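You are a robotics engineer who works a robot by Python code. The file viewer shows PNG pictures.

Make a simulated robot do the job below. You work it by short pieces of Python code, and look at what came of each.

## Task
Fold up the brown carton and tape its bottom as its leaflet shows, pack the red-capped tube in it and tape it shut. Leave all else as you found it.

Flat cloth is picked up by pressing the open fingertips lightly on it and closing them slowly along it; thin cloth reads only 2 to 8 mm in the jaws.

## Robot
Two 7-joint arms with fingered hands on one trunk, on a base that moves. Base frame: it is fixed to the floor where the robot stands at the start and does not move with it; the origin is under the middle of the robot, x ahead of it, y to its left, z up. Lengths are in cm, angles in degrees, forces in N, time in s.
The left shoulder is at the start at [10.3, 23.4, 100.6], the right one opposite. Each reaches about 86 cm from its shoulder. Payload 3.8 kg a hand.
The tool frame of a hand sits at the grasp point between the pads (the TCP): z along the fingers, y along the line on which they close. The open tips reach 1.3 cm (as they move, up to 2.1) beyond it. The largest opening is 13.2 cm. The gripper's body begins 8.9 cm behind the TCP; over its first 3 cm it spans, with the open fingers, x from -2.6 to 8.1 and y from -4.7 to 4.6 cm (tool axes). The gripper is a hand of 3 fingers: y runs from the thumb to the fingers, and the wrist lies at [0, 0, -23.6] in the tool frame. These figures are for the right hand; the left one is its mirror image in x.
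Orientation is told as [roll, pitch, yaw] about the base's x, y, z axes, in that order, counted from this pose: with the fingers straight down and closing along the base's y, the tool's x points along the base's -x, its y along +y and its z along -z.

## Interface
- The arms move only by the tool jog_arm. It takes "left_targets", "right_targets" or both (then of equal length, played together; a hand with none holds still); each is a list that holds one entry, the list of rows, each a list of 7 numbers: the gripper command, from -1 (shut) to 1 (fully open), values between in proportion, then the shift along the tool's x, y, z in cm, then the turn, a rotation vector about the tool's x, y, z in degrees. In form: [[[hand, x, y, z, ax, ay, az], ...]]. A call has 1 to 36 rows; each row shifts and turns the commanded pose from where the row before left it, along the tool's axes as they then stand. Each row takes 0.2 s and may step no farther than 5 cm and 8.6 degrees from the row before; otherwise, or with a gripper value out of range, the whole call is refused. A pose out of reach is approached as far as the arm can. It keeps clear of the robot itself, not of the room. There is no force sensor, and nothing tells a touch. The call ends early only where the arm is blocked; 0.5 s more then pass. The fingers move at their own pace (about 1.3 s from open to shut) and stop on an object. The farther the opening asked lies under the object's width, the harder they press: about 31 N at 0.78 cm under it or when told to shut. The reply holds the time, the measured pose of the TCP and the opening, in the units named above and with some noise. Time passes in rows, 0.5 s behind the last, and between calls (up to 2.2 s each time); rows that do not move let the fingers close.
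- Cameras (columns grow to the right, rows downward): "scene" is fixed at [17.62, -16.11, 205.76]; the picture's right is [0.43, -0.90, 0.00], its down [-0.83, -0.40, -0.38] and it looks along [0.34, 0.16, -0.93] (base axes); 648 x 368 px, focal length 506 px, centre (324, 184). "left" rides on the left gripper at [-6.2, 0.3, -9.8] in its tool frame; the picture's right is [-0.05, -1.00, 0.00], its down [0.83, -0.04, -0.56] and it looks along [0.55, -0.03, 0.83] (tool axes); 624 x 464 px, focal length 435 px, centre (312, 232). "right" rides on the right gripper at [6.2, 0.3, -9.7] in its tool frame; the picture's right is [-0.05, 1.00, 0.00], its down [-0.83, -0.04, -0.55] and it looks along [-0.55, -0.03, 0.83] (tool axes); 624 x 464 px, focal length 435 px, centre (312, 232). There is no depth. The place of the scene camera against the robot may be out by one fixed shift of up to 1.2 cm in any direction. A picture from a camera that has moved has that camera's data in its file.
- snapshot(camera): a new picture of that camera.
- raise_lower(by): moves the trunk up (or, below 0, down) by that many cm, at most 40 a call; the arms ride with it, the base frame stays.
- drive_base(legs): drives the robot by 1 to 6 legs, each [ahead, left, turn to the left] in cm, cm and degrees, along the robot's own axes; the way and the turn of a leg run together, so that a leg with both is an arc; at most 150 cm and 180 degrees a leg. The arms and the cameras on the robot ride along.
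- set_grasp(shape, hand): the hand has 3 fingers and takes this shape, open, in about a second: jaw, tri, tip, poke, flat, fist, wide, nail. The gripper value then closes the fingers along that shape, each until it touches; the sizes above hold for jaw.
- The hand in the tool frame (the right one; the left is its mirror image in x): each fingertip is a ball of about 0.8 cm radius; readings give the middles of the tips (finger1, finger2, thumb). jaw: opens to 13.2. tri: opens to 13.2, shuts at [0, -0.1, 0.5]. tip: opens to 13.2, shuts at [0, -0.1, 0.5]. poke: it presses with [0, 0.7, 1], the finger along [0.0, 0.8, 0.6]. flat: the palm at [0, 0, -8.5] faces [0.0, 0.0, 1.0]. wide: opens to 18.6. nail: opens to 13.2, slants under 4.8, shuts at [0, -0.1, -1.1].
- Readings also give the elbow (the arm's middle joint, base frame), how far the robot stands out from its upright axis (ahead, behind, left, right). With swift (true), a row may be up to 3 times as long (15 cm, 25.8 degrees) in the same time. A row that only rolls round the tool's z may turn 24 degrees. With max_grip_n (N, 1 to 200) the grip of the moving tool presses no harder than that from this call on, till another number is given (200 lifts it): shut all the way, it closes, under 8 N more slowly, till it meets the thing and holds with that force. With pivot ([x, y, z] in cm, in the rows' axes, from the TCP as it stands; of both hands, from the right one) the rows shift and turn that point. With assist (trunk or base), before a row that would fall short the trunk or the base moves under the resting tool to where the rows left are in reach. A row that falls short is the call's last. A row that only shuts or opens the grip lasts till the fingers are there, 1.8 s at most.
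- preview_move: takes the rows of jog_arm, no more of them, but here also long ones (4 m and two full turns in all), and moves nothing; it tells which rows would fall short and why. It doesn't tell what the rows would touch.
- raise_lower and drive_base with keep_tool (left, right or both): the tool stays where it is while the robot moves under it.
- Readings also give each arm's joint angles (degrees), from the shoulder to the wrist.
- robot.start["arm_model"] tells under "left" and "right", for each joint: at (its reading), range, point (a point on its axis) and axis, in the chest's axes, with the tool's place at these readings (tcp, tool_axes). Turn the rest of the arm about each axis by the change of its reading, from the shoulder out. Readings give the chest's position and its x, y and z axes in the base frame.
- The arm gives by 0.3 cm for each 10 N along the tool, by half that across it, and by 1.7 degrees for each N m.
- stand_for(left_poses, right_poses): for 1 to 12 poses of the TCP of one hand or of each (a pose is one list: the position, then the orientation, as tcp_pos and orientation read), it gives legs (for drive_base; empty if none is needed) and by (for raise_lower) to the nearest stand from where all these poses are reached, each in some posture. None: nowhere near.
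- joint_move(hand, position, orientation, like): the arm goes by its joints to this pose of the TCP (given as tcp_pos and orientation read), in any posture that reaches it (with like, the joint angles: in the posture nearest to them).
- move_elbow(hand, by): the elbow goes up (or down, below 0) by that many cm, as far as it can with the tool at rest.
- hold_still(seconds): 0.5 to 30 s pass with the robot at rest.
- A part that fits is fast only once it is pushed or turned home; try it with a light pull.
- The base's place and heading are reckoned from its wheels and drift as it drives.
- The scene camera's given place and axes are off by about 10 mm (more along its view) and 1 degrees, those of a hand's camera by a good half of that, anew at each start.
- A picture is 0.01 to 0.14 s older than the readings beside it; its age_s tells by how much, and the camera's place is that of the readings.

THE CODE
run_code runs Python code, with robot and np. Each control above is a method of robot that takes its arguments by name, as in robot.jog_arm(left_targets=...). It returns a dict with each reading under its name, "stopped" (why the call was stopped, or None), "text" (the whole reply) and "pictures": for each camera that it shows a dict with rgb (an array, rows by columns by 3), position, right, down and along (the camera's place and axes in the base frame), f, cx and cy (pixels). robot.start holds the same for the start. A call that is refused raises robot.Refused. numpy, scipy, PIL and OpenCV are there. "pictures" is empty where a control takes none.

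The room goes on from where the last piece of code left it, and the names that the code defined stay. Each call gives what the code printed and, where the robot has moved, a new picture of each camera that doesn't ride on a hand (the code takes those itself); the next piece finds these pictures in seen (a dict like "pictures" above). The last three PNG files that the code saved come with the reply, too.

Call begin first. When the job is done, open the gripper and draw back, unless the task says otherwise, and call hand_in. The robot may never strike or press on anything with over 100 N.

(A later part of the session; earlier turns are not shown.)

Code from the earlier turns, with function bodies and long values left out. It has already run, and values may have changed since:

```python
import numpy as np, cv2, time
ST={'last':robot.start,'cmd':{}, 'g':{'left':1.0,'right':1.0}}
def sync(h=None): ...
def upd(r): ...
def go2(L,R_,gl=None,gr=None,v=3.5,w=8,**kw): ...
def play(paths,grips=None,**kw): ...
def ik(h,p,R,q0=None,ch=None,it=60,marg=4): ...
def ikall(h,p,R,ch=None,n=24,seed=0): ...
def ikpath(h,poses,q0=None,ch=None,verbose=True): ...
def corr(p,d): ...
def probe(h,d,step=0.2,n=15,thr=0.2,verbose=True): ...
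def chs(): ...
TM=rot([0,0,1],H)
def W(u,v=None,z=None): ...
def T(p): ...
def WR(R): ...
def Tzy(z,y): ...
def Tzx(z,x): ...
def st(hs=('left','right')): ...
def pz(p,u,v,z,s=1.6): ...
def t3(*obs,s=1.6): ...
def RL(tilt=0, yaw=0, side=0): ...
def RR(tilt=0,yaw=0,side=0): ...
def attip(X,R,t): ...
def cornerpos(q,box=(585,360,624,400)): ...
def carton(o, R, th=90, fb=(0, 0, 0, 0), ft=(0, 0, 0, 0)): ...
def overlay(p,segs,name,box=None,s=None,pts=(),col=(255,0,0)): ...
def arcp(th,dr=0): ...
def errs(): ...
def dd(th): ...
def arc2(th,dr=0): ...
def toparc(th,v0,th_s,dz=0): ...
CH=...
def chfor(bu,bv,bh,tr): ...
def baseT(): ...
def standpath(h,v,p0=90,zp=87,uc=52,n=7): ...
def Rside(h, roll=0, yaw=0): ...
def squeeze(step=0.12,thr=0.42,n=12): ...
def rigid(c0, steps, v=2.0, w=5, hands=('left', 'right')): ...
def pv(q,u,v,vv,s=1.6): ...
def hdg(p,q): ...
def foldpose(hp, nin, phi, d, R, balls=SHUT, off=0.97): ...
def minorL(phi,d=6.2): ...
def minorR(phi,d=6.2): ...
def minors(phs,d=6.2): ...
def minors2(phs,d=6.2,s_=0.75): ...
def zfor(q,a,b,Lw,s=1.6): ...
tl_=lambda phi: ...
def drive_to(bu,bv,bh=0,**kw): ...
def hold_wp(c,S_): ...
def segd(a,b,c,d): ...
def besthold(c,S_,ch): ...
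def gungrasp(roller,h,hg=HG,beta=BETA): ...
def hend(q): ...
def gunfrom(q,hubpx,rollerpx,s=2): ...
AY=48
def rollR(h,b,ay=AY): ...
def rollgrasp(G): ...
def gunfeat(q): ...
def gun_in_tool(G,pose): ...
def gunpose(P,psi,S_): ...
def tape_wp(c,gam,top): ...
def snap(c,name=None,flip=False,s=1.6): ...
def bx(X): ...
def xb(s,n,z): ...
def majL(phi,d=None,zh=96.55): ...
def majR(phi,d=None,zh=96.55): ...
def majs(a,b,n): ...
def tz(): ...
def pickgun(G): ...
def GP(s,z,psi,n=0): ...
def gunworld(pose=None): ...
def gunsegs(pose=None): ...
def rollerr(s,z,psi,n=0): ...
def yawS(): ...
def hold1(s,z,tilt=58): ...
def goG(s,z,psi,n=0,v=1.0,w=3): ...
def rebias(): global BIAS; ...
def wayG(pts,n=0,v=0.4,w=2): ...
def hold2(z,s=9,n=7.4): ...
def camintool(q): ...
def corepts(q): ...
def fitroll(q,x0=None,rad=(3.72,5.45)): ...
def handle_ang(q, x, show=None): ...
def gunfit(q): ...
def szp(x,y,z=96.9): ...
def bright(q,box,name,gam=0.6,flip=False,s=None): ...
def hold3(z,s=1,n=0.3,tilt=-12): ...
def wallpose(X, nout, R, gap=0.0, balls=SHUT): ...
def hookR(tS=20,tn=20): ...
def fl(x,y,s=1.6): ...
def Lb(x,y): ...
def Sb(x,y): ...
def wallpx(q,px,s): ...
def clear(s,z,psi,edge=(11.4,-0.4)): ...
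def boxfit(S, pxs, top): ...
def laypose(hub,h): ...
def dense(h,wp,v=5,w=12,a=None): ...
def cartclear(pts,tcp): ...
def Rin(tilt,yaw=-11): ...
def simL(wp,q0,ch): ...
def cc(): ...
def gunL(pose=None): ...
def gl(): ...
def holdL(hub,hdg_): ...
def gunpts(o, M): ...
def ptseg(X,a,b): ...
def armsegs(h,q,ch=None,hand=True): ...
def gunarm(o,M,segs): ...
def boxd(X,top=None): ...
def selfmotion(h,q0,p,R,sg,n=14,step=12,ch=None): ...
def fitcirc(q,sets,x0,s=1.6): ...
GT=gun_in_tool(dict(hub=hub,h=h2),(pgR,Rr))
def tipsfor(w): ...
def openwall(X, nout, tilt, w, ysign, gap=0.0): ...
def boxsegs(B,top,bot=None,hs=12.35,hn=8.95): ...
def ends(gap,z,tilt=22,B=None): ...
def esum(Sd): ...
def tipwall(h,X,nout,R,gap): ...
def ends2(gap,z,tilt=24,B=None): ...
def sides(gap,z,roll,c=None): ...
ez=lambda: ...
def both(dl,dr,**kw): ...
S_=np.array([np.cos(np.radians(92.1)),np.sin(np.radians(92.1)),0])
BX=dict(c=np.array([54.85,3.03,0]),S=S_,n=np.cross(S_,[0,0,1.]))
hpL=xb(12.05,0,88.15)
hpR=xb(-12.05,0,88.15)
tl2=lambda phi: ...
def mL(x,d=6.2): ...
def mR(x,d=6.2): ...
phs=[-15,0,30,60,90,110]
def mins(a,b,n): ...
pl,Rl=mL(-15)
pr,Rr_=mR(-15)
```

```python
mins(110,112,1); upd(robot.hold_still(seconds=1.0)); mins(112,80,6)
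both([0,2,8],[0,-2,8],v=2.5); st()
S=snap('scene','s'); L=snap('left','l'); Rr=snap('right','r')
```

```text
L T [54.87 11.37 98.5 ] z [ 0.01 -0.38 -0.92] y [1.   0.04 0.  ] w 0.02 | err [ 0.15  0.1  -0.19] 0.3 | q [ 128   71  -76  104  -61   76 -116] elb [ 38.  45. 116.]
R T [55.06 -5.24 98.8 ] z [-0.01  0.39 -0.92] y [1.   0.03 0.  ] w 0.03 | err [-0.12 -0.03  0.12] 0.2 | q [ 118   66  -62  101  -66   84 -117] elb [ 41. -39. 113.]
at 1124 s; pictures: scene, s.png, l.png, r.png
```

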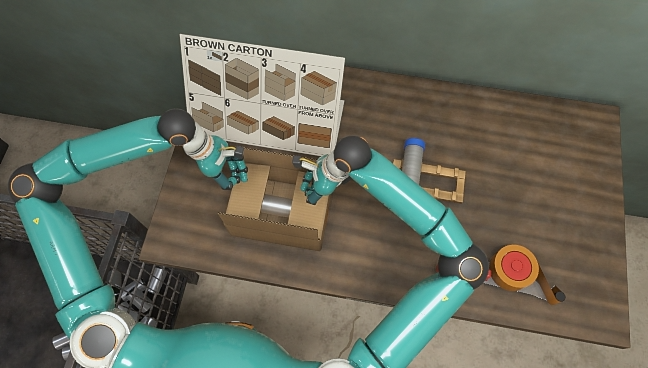

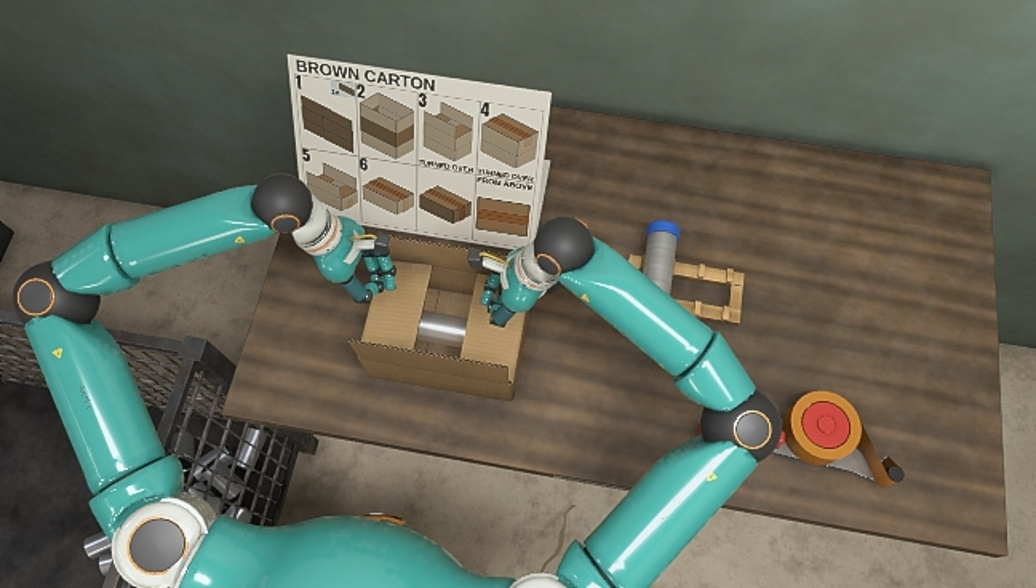

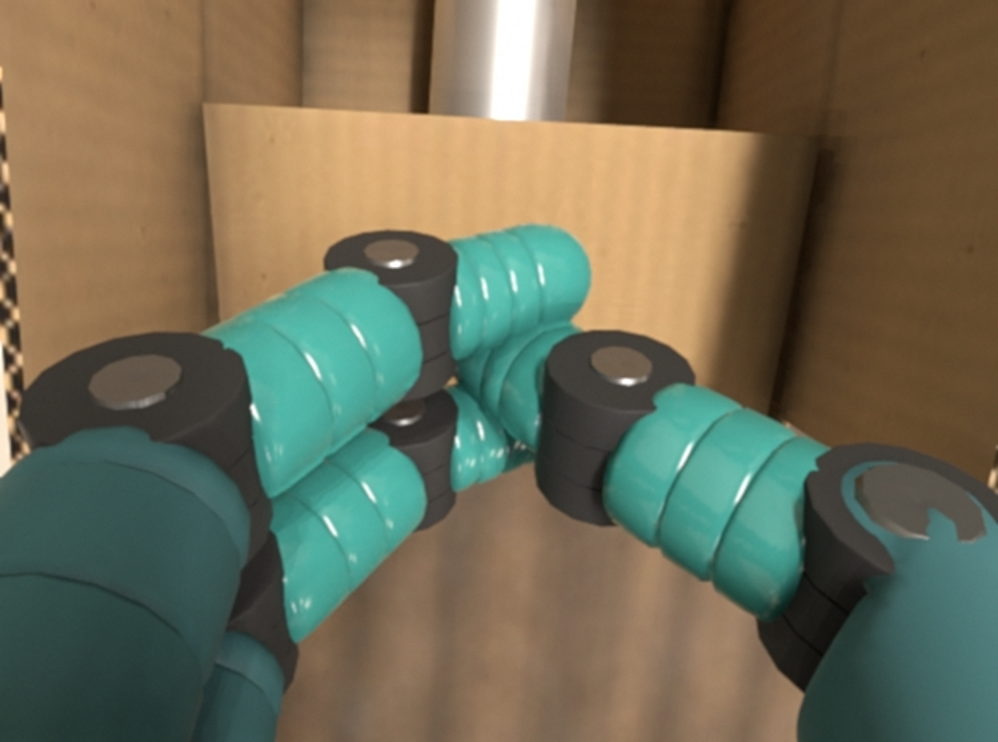

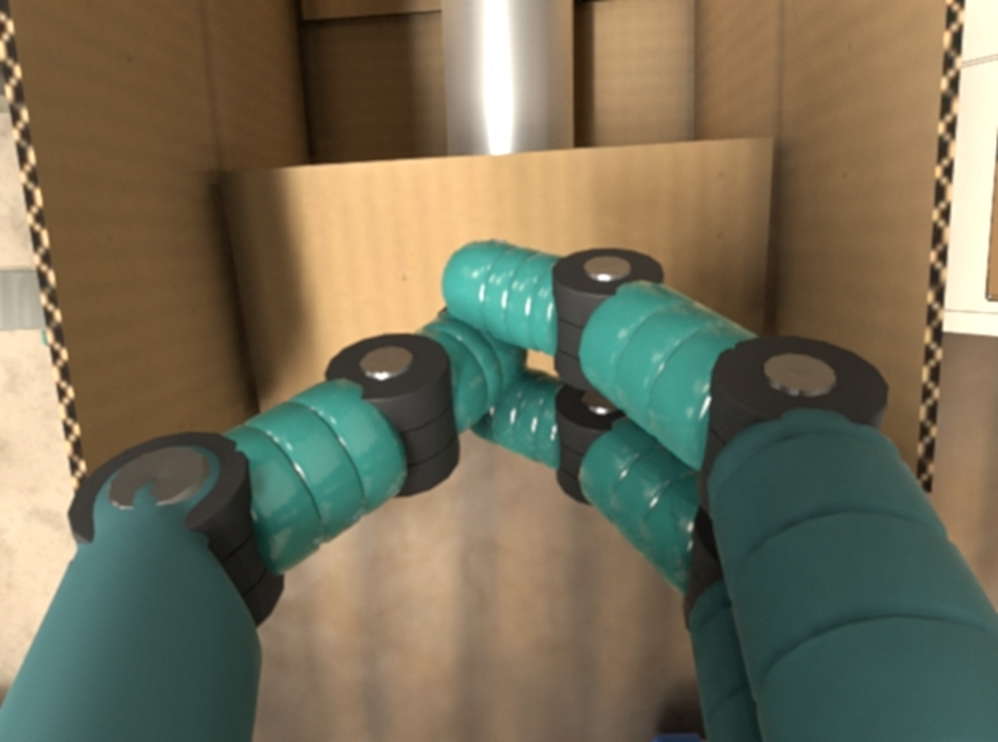

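```python
print(CH.keys(), baseT(), ST['last'].keys())
print(ST['last']['left_fingertips'],ST['last']['right_fingertips'])
def mkB(c,hdg):
    s=np.array([np.cos(np.radians(hdg)),np.sin(np.radians(hdg)),0]); return dict(c=np.array([c[0],c[1],0.]),S=s,n=np.cross(s,[0,0,1.]))
def ends3(B,gap,z,yl,yr,tilt=25):
    return [tipwall('left',B['c']+B['S']*12.3+[0,0,z],B['S'],RL(tilt,yl),gap), tipwall('right',B['c']-B['S']*12.3+[0,0,z],-B['S'],RR(tilt,yr),gap)]
c0=np.array([54.85,3.03]); c1=np.array([52.8,3.8])
def turnpath(t,gap): return ends3(mkB(c0+(c1-c0)*t,92.1+35*t),gap,86.0,-88+30*t,92+22*t)
P=[turnpath(t,0) for t in np.linspace(0,1,5)]
for p in P: print(T(p[0][0]),T(p[1][0]))
ikpath('left',[p[0] for p in P]); ikpath('right',[p[1] for p in P]);
print(GT, AY)
```

```text
dict_keys([5, 8, 0, -8, 16]) (np.float64(5.143878668530622), np.float64(2.390107161496243), -0.3000000000000007) dict_keys(['stopped', 'text', 't', 'left_tcp_pos', 'left_orientation', 'left_width', 'left_shape', 'left_fingertips', 'left_joint angles', 'left_elbow', 'right_tcp_pos', 'right_orientation', 'right_width', 'right_shape', 'right_fingertips', 'right_joint angles', 'right_elbow', "left joints allow a turn about the tool's z of", "right joints allow a turn about the tool's z of", 'trunk travel left (down, up)', 'robot x, y, heading', 'stands out', 'chest position', 'chest axes', 'pictures'])
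[[-1.18, -0.36, 0.21], [1.2, -0.24, 0.08], [0.0, 0.0, 0.01]] [[1.21, -0.07, 0.43], [-1.06, -0.01, 0.28], [0.02, -0.21, 0.26]]
[54.69 17.29 85.69] [ 55.44 -11.34  85.88]
[52.04 17.29 85.69] [ 57.04 -10.9   85.88]
[49.44 16.97 85.69] [ 58.58 -10.16  85.88]
[46.94 16.34 85.69] [60.01 -9.11 85.88]
[44.59 15.42 85.69] [61.29 -7.79 85.88]
[ 112   80  -80  111  -68   62 -127] 0.0 0.0 elb [ 21.  57. 111.]
[ 112   84  -81  120  -73   58 -113] 0.0 0.0 elb [ 19.  58. 111.]
[113  87 -82 129 -80  55 -98] 0.0 0.0 elb [ 17.  59. 112.]
[114  88 -82 136 -88  54 -81] 0.0 0.0 elb [ 17.  59. 112.]
[  62   47  -10  140 -105  111  -72] 0.3 0.9 elb [21. 52. 87.]
[ 101   75  -65  107  -72   70 -129] 0.0 0.0 elb [ 47. -33. 107.]
[ 101   71  -64  101  -70   74 -137] 0.0 0.0 elb [ 48. -32. 106.]
[ 102   67  -64   94  -69   78 -144] 0.0 0.0 elb [ 49. -29. 106.]
[ 104   62  -64   87  -69   82 -151] 0.0 0.0 elb [ 50. -27. 105.]
[ 105   57  -64   80  -69   85 -157] 0.0 0.0 elb [ 51. -24. 105.]
(array([ 2.48, 11.95,  0.45]), array([[-0.65,  0.76,  0.  ],
       [-0.76, -0.65,  0.  ],
       [ 0.  ,  0.  ,  1.  ]])) 48
at 1124 s; pictures: none, as the robot has not moved
```

```python
print(CH); print(ST['last']['chest position'],ST['last']['chest axes'],ST['last']['trunk travel left (down, up)'])
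import dis
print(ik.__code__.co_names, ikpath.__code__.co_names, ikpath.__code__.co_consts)
qL=np.array(ST['last']['left_joint angles']); qR=np.array(ST['last']['right_joint angles'])
for tr in (0,-4,-8):
    ch=chfor(-5.2,-8.2,0,tr); print('trunk',tr)
    ikpath('left',[p[0] for p in P],qL,ch); ikpath('right',[p[1] for p in P],qR,ch)
```

```text
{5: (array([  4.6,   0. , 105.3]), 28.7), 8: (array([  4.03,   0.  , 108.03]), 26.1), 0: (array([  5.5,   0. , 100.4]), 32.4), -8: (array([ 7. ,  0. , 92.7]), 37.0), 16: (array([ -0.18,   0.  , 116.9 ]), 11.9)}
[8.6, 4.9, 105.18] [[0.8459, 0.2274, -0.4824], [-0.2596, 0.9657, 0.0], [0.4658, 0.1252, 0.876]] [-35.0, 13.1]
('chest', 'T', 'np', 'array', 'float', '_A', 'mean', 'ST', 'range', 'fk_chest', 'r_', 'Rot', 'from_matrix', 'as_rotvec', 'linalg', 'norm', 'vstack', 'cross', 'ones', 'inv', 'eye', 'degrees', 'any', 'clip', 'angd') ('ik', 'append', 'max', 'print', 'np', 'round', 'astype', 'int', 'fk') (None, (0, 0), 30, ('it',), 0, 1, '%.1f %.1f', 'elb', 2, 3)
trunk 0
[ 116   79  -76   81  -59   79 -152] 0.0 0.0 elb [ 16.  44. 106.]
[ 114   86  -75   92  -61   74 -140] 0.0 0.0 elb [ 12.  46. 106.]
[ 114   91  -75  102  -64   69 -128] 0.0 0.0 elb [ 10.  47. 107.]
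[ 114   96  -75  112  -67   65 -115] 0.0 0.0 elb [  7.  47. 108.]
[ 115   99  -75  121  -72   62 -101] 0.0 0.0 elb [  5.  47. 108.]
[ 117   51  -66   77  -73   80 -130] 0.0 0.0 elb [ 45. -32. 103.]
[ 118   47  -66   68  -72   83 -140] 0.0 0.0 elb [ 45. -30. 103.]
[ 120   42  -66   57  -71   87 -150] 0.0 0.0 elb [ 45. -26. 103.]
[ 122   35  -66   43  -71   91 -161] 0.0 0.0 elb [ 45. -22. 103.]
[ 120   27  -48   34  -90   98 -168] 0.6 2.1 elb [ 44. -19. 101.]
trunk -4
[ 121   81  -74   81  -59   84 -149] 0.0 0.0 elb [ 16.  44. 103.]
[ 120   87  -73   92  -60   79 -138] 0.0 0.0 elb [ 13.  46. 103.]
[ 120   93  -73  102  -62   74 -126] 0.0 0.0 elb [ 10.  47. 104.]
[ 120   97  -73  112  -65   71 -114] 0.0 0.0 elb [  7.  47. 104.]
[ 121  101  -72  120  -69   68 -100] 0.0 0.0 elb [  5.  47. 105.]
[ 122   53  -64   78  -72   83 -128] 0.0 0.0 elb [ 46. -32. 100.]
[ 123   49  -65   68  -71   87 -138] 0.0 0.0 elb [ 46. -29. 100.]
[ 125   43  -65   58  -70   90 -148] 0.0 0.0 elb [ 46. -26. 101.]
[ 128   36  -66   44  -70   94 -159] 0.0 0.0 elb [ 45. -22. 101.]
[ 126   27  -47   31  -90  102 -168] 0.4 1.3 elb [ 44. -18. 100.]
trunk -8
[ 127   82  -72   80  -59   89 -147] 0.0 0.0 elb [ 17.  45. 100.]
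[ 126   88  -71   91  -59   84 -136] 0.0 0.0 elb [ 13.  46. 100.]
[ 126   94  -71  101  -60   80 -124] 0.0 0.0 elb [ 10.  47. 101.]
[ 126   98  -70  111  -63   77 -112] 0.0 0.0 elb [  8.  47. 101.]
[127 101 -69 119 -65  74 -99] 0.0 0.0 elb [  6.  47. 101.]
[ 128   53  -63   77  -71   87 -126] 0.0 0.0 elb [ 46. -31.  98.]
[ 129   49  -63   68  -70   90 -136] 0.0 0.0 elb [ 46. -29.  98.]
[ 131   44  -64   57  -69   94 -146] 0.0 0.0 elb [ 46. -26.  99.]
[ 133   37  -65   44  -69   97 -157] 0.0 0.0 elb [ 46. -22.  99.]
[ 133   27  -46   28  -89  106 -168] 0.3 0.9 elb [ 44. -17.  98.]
at 1124 s; pictures: none, as the robot has not moved
```

```python
both([0,0,6],[0,0,6],v=3)
go2((W([60,19,106]),RL(40,-90)),(W([60,-19,106]),RR(40,90)),v=3.5); st()
drive_to(0,-3)
r=upd(robot.raise_lower(by=-3)); sync(); print(r['stopped'],r['trunk travel left (down, up)']); st()
go2((W([55,22,100]),RL(45,-90)),(W([55,-17,100]),RR(45,90)),v=3); st()
S=snap('scene','s'); L=snap('left','l'); Rr=snap('right','r')
```

```text
L T [ 59.88  19.12 105.99] z [ 0.   -0.64 -0.77] y [ 1.  0. -0.] w 0.02 | err [-0.12  0.12 -0.01] 0.4 | q [ 122   79  -68   85  -46   82 -140] elb [ 36.  49. 115.]
R T [ 60.13 -19.03 106.16] z [-0.    0.64 -0.76] y [1. 0. 0.] w 0.03 | err [ 0.13 -0.03  0.16] 0.2 | q [ 112   80  -53   81  -49   91 -143] elb [ 36. -45. 112.]
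base [ 0.2 -2.9  0.1] None {}
None [-32.0, 16.1]
L T [ 54.97  13.63 102.99] z [ 0.   -0.64 -0.77] y [1. 0. 0.] w 0.02 | err [0. 0. 0.] 0.0 | q [ 104   69  -31   85  -63   97 -129] elb [ 34.  42. 104.]
R T [ 55.04 -24.46 103.06] z [-0.    0.64 -0.77] y [ 1. -0. -0.] w 0.03 | err [0. 0. 0.] 0.0 | q [ 100   71  -25   81  -63  103 -134] elb [ 33. -49. 103.]
L T [ 54.91  22.11 100.01] z [-0.   -0.71 -0.71] y [ 1. -0. -0.] w 0.02 | err [-0.09  0.11  0.01] 0.3 | q [  91   77  -24   81  -56   97 -143] elb [ 30.  46. 102.]
R T [ 55.18 -16.82  99.96] z [ 0.    0.71 -0.71] y [1. 0. 0.] w 0.03 | err [ 0.18  0.18 -0.04] 0.1 | q [  95   66  -25   89  -65   92 -129] elb [ 34. -47. 100.]
at 1135 s; pictures: scene, s.png, l.png, r.png
```

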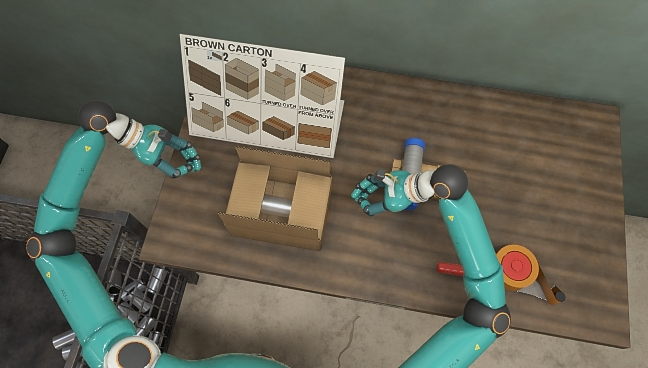

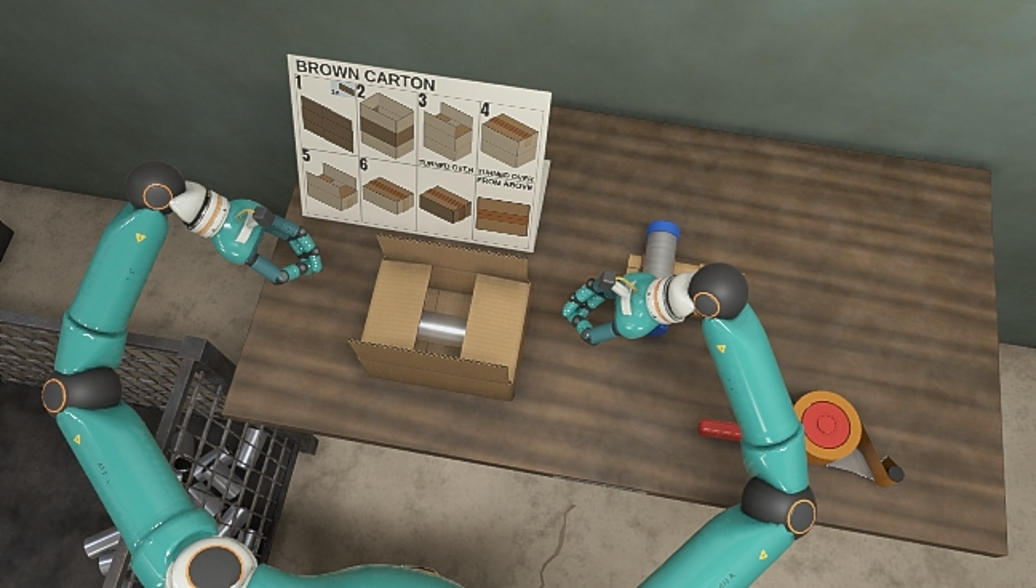

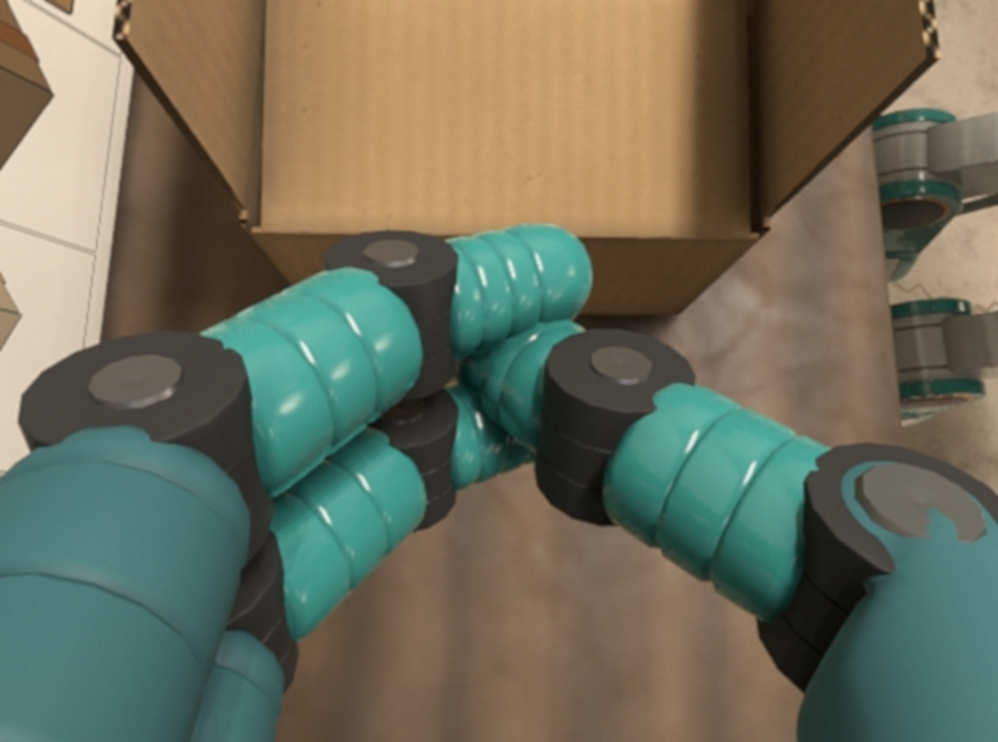

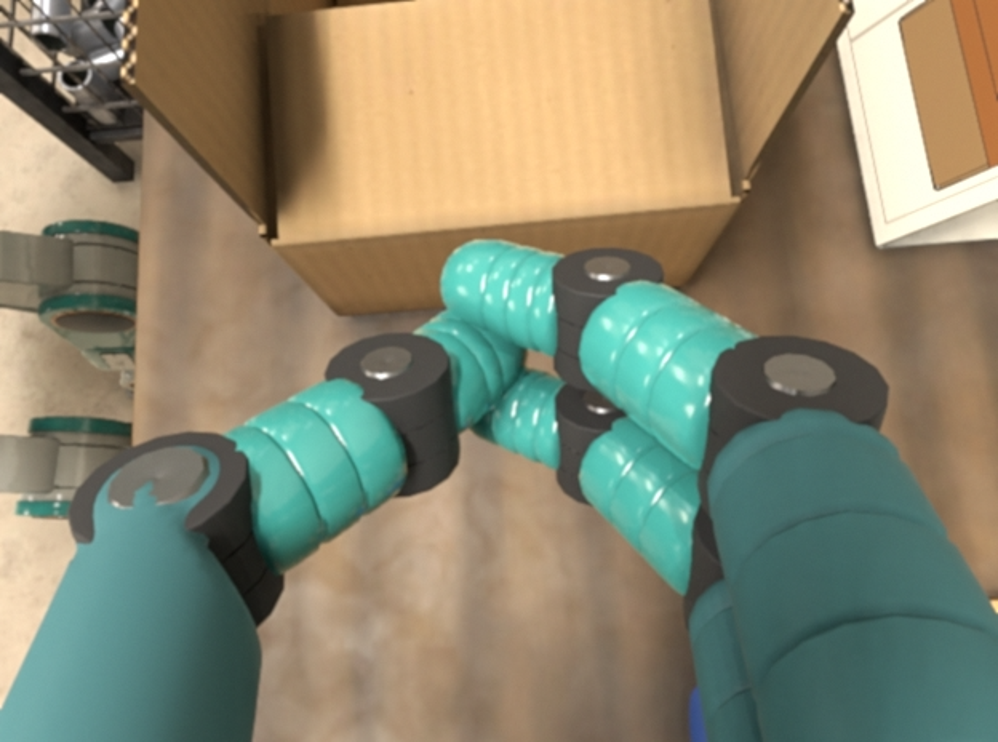

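```python
Pn=np.array([pz(L,243,216,88.6),pz(L,769,224,88.6),pz(Rr,263,231,88.6),pz(Rr,747,186,88.6)]); print(Pn, np.linalg.norm(Pn[0]-Pn[1]),np.linalg.norm(Pn[2]-Pn[3]))
mLw=(Pn[0]+Pn[1])/2; mRw=(Pn[2]+Pn[3])/2; print(mLw,mRw,np.linalg.norm(mLw-mRw))
d=mLw-mRw; h0=np.degrees(np.arctan2(d[1],d[0])); c0=((mLw+mRw)/2)[:2]; print(c0,h0)
c1=c0+np.array([-2.0,0.8])
def turnpath(t,gap): return ends3(mkB(c0+(c1-c0)*t,h0+(127-h0)*t),gap,86.0,-88+30*t,92+18*t)
P=[turnpath(t,0) for t in np.linspace(0,1,5)]
ikpath('left',[p[0] for p in P]); ikpath('right',[p[1] for p in P]);
a,b=turnpath(0,2.5)
go2((a[0]+[0,0,6],a[1]),(b[0]+[0,0,6],b[1]),v=2.5); go2(a,b,v=2); st()
Sd=mkB(c0,h0)['S']; print(esum(Sd))
for gp in (1.0,0.4,0.1,-0.2):
    go2(*turnpath(0,gp),v=0.6); print(gp,np.round(esum(Sd),2))
L=snap('left','l'); Rr=snap('right','r')
```

```text
[[63.2  15.22 88.6 ]
 [45.86 14.71 88.6 ]
 [46.66 -9.28 88.6 ]
 [63.9  -8.76 88.6 ]] 17.346677677977443 17.24163256768563
[54.53 14.96 88.6 ] [55.28 -9.02 88.6 ] 23.993539653140097
[54.9   2.97] 91.80224232767537
[  88   72  -38   97  -77   88 -133] 0.0 0.0 elb [19. 51. 99.]
[  85   78  -37  107  -77   83 -122] 0.0 0.0 elb [ 16.  53. 100.]
[  83   83  -36  116  -78   77 -110] 0.0 0.0 elb [ 14.  53. 101.]
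[ 81  87 -36 124 -80  74 -97] 0.0 0.0 elb [ 12.  54. 102.]
[ 81  89 -36 132 -84  72 -82] 0.0 0.0 elb [ 11.  54. 103.]
[  97   57  -43   94  -84   89 -124] 0.0 0.0 elb [ 47. -32.  98.]
[ 100   54  -46   87  -82   90 -132] 0.0 0.0 elb [ 48. -30.  98.]
[ 104   52  -49   80  -81   91 -139] 0.0 0.0 elb [ 48. -28.  99.]
[ 107   48  -51   72  -80   92 -147] 0.0 0.0 elb [ 49. -26. 100.]
[ 110   44  -54   64  -79   94 -154] 0.0 0.0 elb [ 49. -23. 101.]
L T [54.57 20.03 85.58] z [ 0.01 -0.42 -0.91] y [ 1.    0.03 -0.  ] w 0.02 | err [-0.16  0.3  -0.11] 0.3 | q [  85   74  -34   96  -76   90 -137] elb [31. 46. 99.]
R T [ 55.68 -13.71  85.99] z [-0.02  0.42 -0.91] y [1.   0.04 0.  ] w 0.03 | err [0.17 0.19 0.11] 0.2 | q [  95   58  -40   94  -83   91 -127] elb [ 37. -44.  97.]
(np.float64(0.30059826190101785), np.float64(-0.18420283175223903))
1.0 [ 0.09 -0.09]
0.4 [ 0.18 -0.  ]
0.1 [ 0.29 -0.01]
-0.2 [0.37 0.16]
at 1144 s; pictures: scene, l.png, r.png
```

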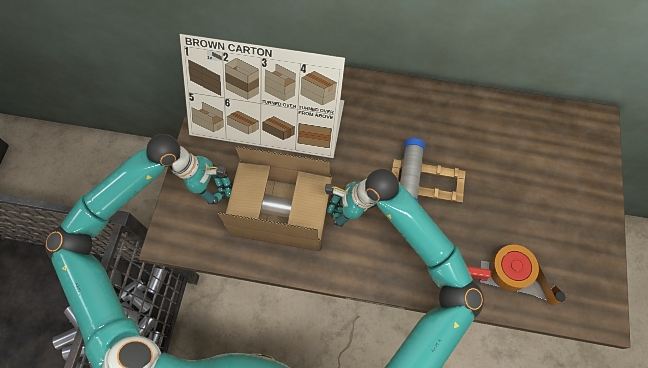

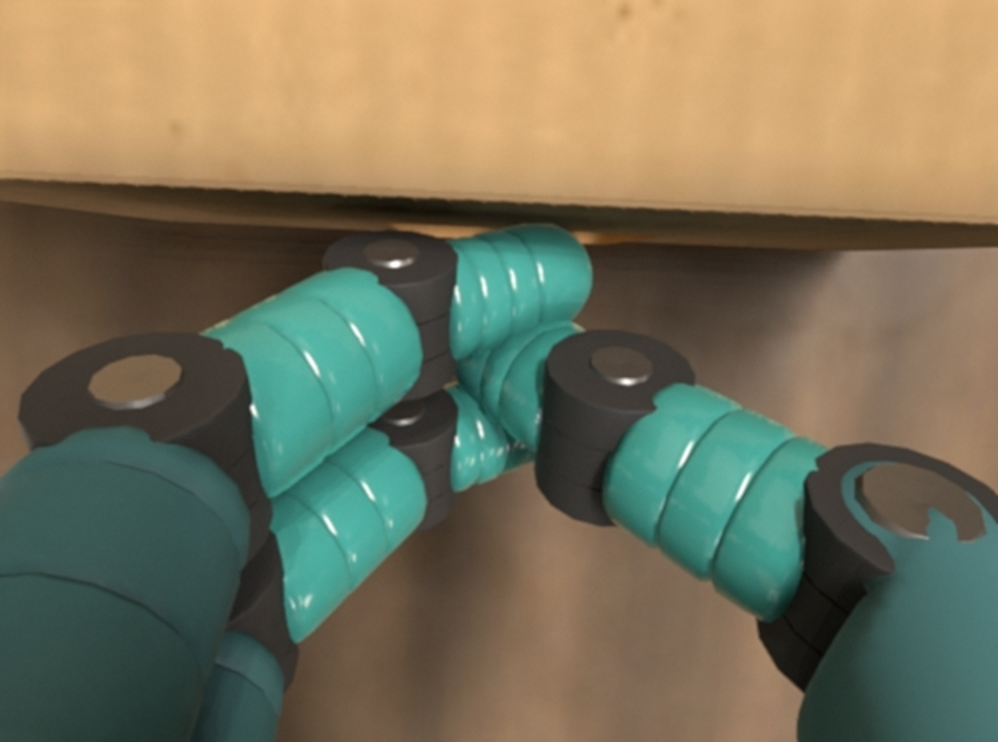

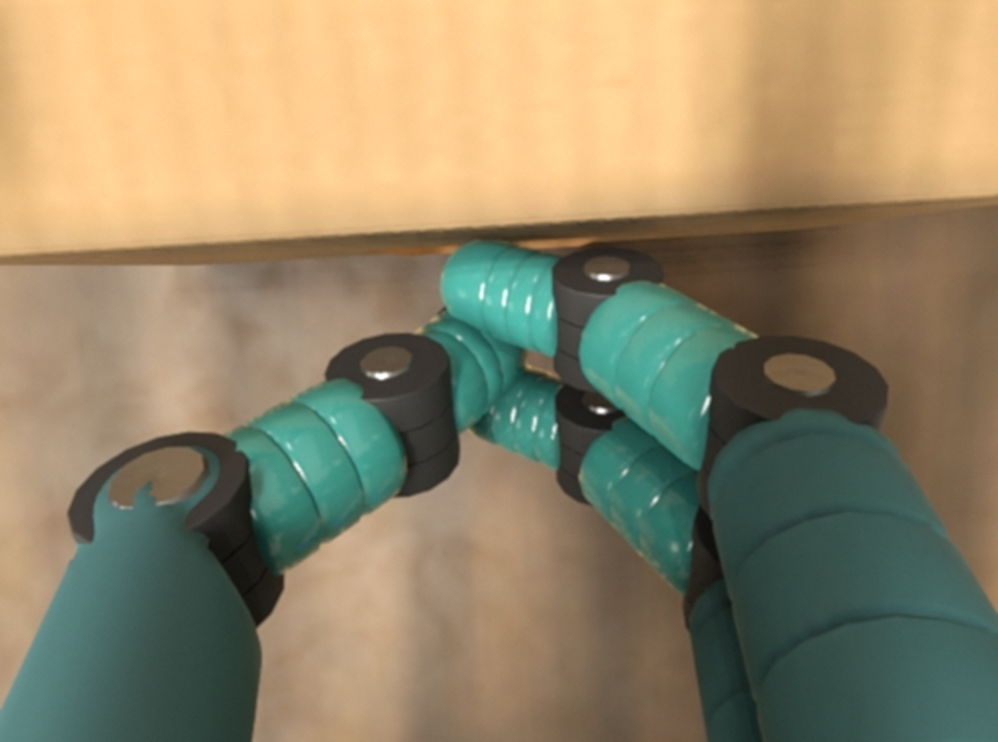

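```python
TIPS0={h:np.array(ST['last'][h+'_fingertips']) for h in ('left','right')}
def tipwall0(h,X,nout,R,gap):
    B=TIPS0[h]@(TM.T@R).T; k=np.argmin(B@nout)
    return W(np.array(X)+nout*(0.8+gap)-B[k]),R
def turnpath(t,gap):
    B=mkB(c0+(c1-c0)*t,h0+(127-h0)*t)
    return [tipwall0('left',B['c']+B['S']*12.3+[0,0,86],B['S'],RL(25,-88+33*t),gap), tipwall0('right',B['c']-B['S']*12.3+[0,0,86],-B['S'],RR(25,92+26*t),gap)]
for ta,tb in ((0,1/3),(1/3,2/3),(2/3,1)):
    PP=[turnpath(t,-0.15) for t in np.linspace(ta,tb,9)[1:]]
    ok=play({'left':[p[0] for p in PP],'right':[p[1] for p in PP]})
    e=esum(mkB(c0,h0+(127-h0)*tb)['S']); print(tb,ok,np.round(e,2))
    if not ok or sum(e)>1.3: break
st(); S=snap('scene','s')
```

```text
0.3333333333333333 True [0.2  0.16]
0.6666666666666666 True [0.3  0.17]
1 True [0.24 0.3 ]
L T [44.76 15.58 85.64] z [ 0.24 -0.35 -0.91] y [ 0.82  0.57 -0.  ] w 0.02 | err [ 0.02  0.31 -0.05] 0.3 | q [ 77  87 -31 133 -86  74 -78] elb [ 24.  50. 102.]
R T [61.54 -7.91 85.95] z [-0.2   0.37 -0.91] y [0.88 0.47 0.  ] w 0.03 | err [ 0.18 -0.24  0.07] 0.1 | q [ 109   39  -47   57  -84  101 -164] elb [ 42. -32. 100.]
at 1153 s; pictures: scene, s.png
```

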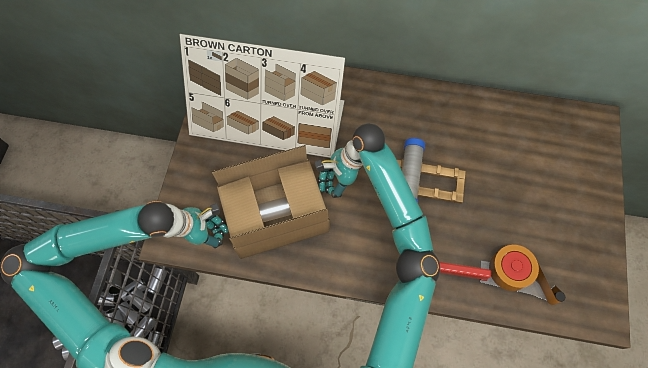

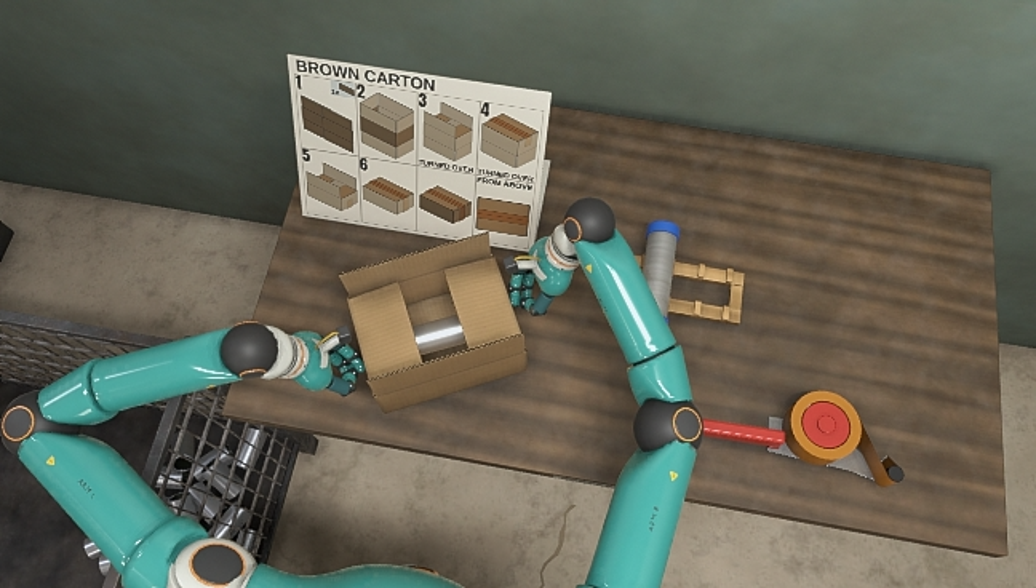

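```python
a,b=turnpath(1,3.0); go2(a,b,v=1.5)
both([0,0,16],[0,0,16],v=3); st()
BX=mkB(c1,127); ZH=88.6
qL=np.array(ST['last']['left_joint angles']); qR=np.array(ST['last']['right_joint angles'])
for tr in (0,-4,-8):
    ch=chfor(-5.2,-8.2,0,tr); print('trunk',tr)
    ikpath('left',[majL(x,zh=ZH) for x in (-15,45,90)]+[hold1(0,0),hold1(7,0)],qL,ch); ikpath('right',[majR(x,zh=ZH) for x in (-15,45,90)],qR,ch)
S=snap('scene','s')
```

```text
EXTRA {'right hand out of reach, approached as far as the arm can': 'row 6 (row 6: joint 6, 7 at its end (1 is at the shoulder); short by 1.8 cm and 0.0 degrees)'}
STOPPED: None
L T [ 42.86  17.86 101.66] z [ 0.24 -0.35 -0.91] y [ 0.82  0.57 -0.01] w 0.02 | err [0. 0. 0.] 0.0 | q [ 96  89 -21 123 -65  94 -79] elb [ 25.  49. 108.]
R T [ 63.02 -10.23 100.26] z [-0.19  0.37 -0.91] y [0.88 0.47 0.01] w 0.03 | err [0. 0. 0.] 0.0 | q [ 127   34  -41   34  -89  115 -172] elb [ 41. -28. 110.]
trunk 0
[118  58 -52  60 -85  96 -20] 0.0 0.0 elb [ 25.  37. 105.]
[116  63 -53  82 -83  93  -4] 0.0 0.0 elb [ 23.  40. 105.]
[112  66 -56  93 -87  86   4] 0.0 0.0 elb [ 22.  41. 103.]
[ 92  87 -52 120 -90  34 -93] 0.0 0.0 elb [ 10.  47. 102.]
[  83  102  -49  126  -72   26 -109] 0.0 0.0 elb [  2.  48. 106.]
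[ 112   47  -48  127 -115   91  -31] 0.0 0.0 elb [ 45. -31. 100.]
[ 117   41  -53  109 -114   86  -39] 0.0 0.0 elb [ 45. -26. 102.]
[ 117   38  -57  103 -113   83  -41] 0.0 0.0 elb [ 45. -25. 101.]
trunk -4
[125  58 -52  58 -84 100 -19] 0.0 0.0 elb [ 26.  37. 103.]
[123  64 -53  80 -81  96  -3] 0.0 0.0 elb [ 24.  39. 103.]
[120  67 -56  92 -84  90   5] 0.0 0.0 elb [ 22.  41. 102.]
[ 97  89 -49 120 -86  38 -92] 0.0 0.0 elb [10. 47. 99.]
[  88  105  -45  126  -67   30 -108] 0.0 0.0 elb [  2.  48. 103.]
[ 120   48  -46  125 -109   93  -30] 0.0 0.0 elb [ 46. -30. 100.]
[ 124   42  -52  108 -109   88  -39] 0.0 0.0 elb [ 46. -26. 101.]
[ 124   39  -57  102 -109   86  -41] 0.0 0.0 elb [ 46. -24. 100.]
trunk -8
[132  58 -53  55 -83 104 -19] 0.0 0.0 elb [ 27.  36. 101.]
[131  64 -54  77 -80 100  -3] 0.0 0.0 elb [ 24.  39. 101.]
[127  68 -57  90 -81  93   5] 0.0 0.0 elb [ 23.  40. 100.]
[104  91 -47 120 -82  43 -92] 0.0 0.0 elb [11. 47. 97.]
[  95  108  -43  125  -63   35 -107] 0.0 0.0 elb [  2.  48. 100.]
[ 128   49  -45  122 -104   95  -30] 0.0 0.1 elb [ 46. -29.  98.]
[ 132   42  -51  106 -105   90  -39] 0.0 0.0 elb [ 46. -25.  99.]
[ 131   40  -56  100 -105   88  -41] 0.0 0.0 elb [ 46. -24.  99.]
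at 1158 s; pictures: scene, s.png
```

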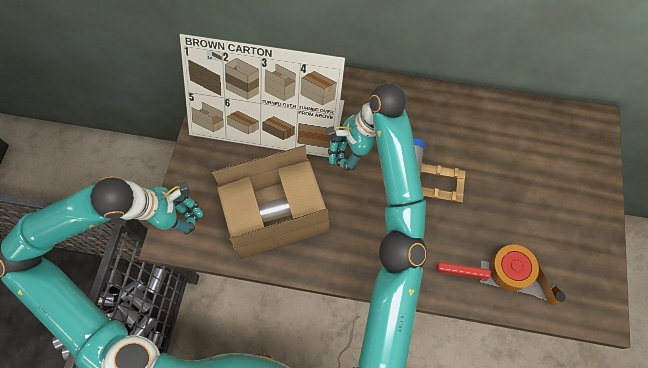

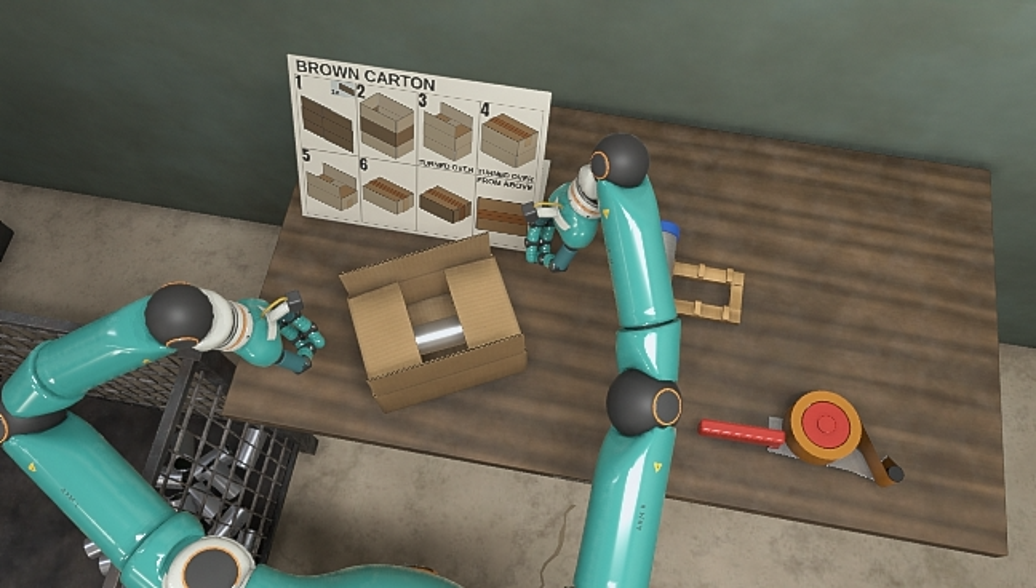

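```python
stroke=[(-22,13,95),(-19,2,112),(-16,-5.5,118),(-13.3,-5.5,118),(-13.3,0.6,112),(-12.9,1.4,106),(-11,1.0,95),(-8.2,0.8,88),(3,0.8,72),(8,0.8,45),(12.3,0.9,15),(13.4,-0.3,0),(13.3,-6.7,-5),(14,-6.6,25),(13.0,-6.6,51)]
for bu,bv,tr in ((-5.2,-8.2,-2),(-5.2,-8.2,-6),(-3,-8.2,-4)):
    ch=chfor(bu,bv,0,tr); print('stand',bu,bv,tr)
    sols=ikall('right',*GP(*stroke[0]),ch=ch); 
    sols=[np.array(s[0] if isinstance(s,tuple) else s) for s in sols]
    fl=[s for s in sols if s[5]<0]; print(len(sols),len(fl)); 
    for s in fl[:4]: print('  ',np.round(s))
    if fl:
        q0=sorted(fl,key=lambda s:abs(s[2]+40))[0]
        ikpath('right',[GP(*x) for x in stroke],q0,ch)
```

```text
stand -5.2 -8.2 -2
21 18
   [ 151.   75. -110.   92.  -29.   -7.   10.]
   [125.  -9.  72.  92.   6. -90. 166.]
   [ 115.   72.  -56.   91.   65.  -20. -104.]
   [119.  74. -64.  91.  63. -17. -99.]
[ 103   65  -36   91   65  -31 -116] 0.0 0.0 elb [ 43. -41.  98.]
[ 84  59 -30  96  50 -23 -96] 0.0 0.0 elb [ 42. -42.  89.]
[ 73  51 -27  98  39 -19 -90] 0.0 0.0 elb [ 39. -41.  82.]
[ 71  47 -24 101  33 -24 -89] 0.0 0.0 elb [ 38. -40.  80.]
[ 79  51 -24 105  36 -32 -89] 0.0 0.0 elb [ 41. -40.  84.]
[ 81  51 -26 106  34 -35 -91] 0.0 0.0 elb [ 41. -39.  86.]
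[ 84  50 -29 111  27 -40 -94] 0.0 0.0 elb [ 42. -38.  86.]
[ 87  48 -32 115  21 -46 -95] 0.0 0.0 elb [ 43. -36.  86.]
[ 98  33 -45 121   5 -68 -99] 0.0 0.0 elb [ 44. -26.  88.]
[ 111   23  -61  118   -1  -80 -112] 0.0 0.0 elb [ 43. -18.  93.]
[ 124   11  -75  109   -2  -88 -126] 0.0 0.0 elb [ 40. -10.  98.]
[ 128    6  -84  105   -2  -90 -131] 0.0 0.0 elb [38. -7. 99.]
[ 125    2  -94  101   -7  -90 -128] 0.0 0.0 elb [37. -7. 96.]
[ 118    9  -82  108   -9  -87 -112] 0.0 0.0 elb [ 39. -10.  94.]
[109  18 -72 115 -11 -82 -97] 0.0 0.0 elb [ 42. -16.  90.]
stand -5.2 -8.2 -6
21 18
   [ 163.   74. -118.   90.  -35.   -4.   22.]
   [133.  -7.  74.  90.   1. -91. 167.]
   [ 123.   74.  -59.   90.   71.  -23. -107.]
   [ 125.   74.  -61.   90.   72.  -22. -106.]
[ 113   68  -40   89   69  -32 -115] 0.0 0.0 elb [ 44. -41.  97.]
[ 92  65 -35  98  50 -24 -89] 0.0 0.0 elb [ 43. -43.  89.]
[ 79  57 -29 101  36 -22 -81] 0.0 0.0 elb [ 41. -42.  81.]
[ 78  53 -27 105  31 -27 -79] 0.0 0.0 elb [ 41. -41.  80.]
[ 87  57 -29 107  36 -33 -81] 0.0 0.0 elb [ 43. -41.  85.]
[ 91  58 -31 108  35 -36 -83] 0.0 0.0 elb [ 43. -40.  86.]
[ 94  57 -34 112  29 -41 -87] 0.0 0.0 elb [ 44. -39.  87.]
[ 98  54 -37 116  24 -48 -88] 0.0 0.0 elb [ 45. -37.  88.]
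[110  39 -49 122  11 -70 -92] 0.0 0.0 elb [ 46. -26.  90.]
[ 124   27  -63  118    7  -82 -105] 0.0 0.0 elb [ 45. -18.  95.]
[ 137   14  -77  110    8  -89 -120] 0.0 0.0 elb [ 40. -10. 100.]
[ 140    8  -84  106    7  -90 -127] 0.0 0.0 elb [ 37.  -7. 101.]
[ 136    4  -94  104    1  -91 -124] 0.0 0.0 elb [37. -6. 97.]
[ 129   11  -81  110   -2  -90 -109] 0.0 0.0 elb [40. -9. 95.]
[120  20 -72 116  -4 -85 -95] 0.0 0.0 elb [ 43. -15.  91.]
stand -3 -8.2 -4
21 18
   [ 163.   77. -120.   97.  -27.   -8.   13.]
   [130. -11.  73.  97.   2. -94. 167.]
   [ 113.   74.  -48.   96.   63.  -27. -103.]
   [121.  77. -61.  97.  62. -21. -96.]
[ 109   71  -42   96   64  -30 -106] 0.0 0.0 elb [ 45. -43.  99.]
[ 87  66 -34 103  43 -23 -81] 0.0 0.0 elb [ 44. -44.  90.]
[ 74  57 -29 105  30 -22 -76] 0.0 0.0 elb [ 41. -43.  82.]
[ 73  53 -27 109  26 -27 -75] 0.0 0.0 elb [ 41. -41.  80.]
[ 82  58 -29 111  31 -34 -76] 0.0 0.0 elb [ 44. -41.  85.]
[ 86  59 -31 113  30 -36 -79] 0.0 0.0 elb [ 44. -41.  87.]
[ 90  58 -35 117  24 -42 -83] 0.0 0.0 elb [ 45. -40.  88.]
[ 93  54 -38 120  20 -49 -85] 0.0 0.0 elb [ 46. -37.  88.]
[107  38 -51 126   8 -73 -91] 0.0 0.0 elb [ 48. -26.  90.]
[ 122   25  -65  121    4  -86 -104] 0.0 0.0 elb [ 46. -17.  96.]
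[ 134   11  -78  112    5  -92 -119] 0.0 0.0 elb [ 41.  -8. 101.]
[ 138    5  -86  107    5  -93 -125] 0.0 0.0 elb [ 39.  -6. 102.]
[ 134    1  -95  104    0  -94 -123] 0.0 0.0 elb [38. -4. 98.]
[ 127    8  -84  111   -4  -93 -108] 0.0 0.0 elb [41. -8. 96.]
[117  18 -74 118  -7 -88 -93] 0.0 0.0 elb [ 44. -14.  92.]
at 1158 s; pictures: none, as the robot has not moved
```

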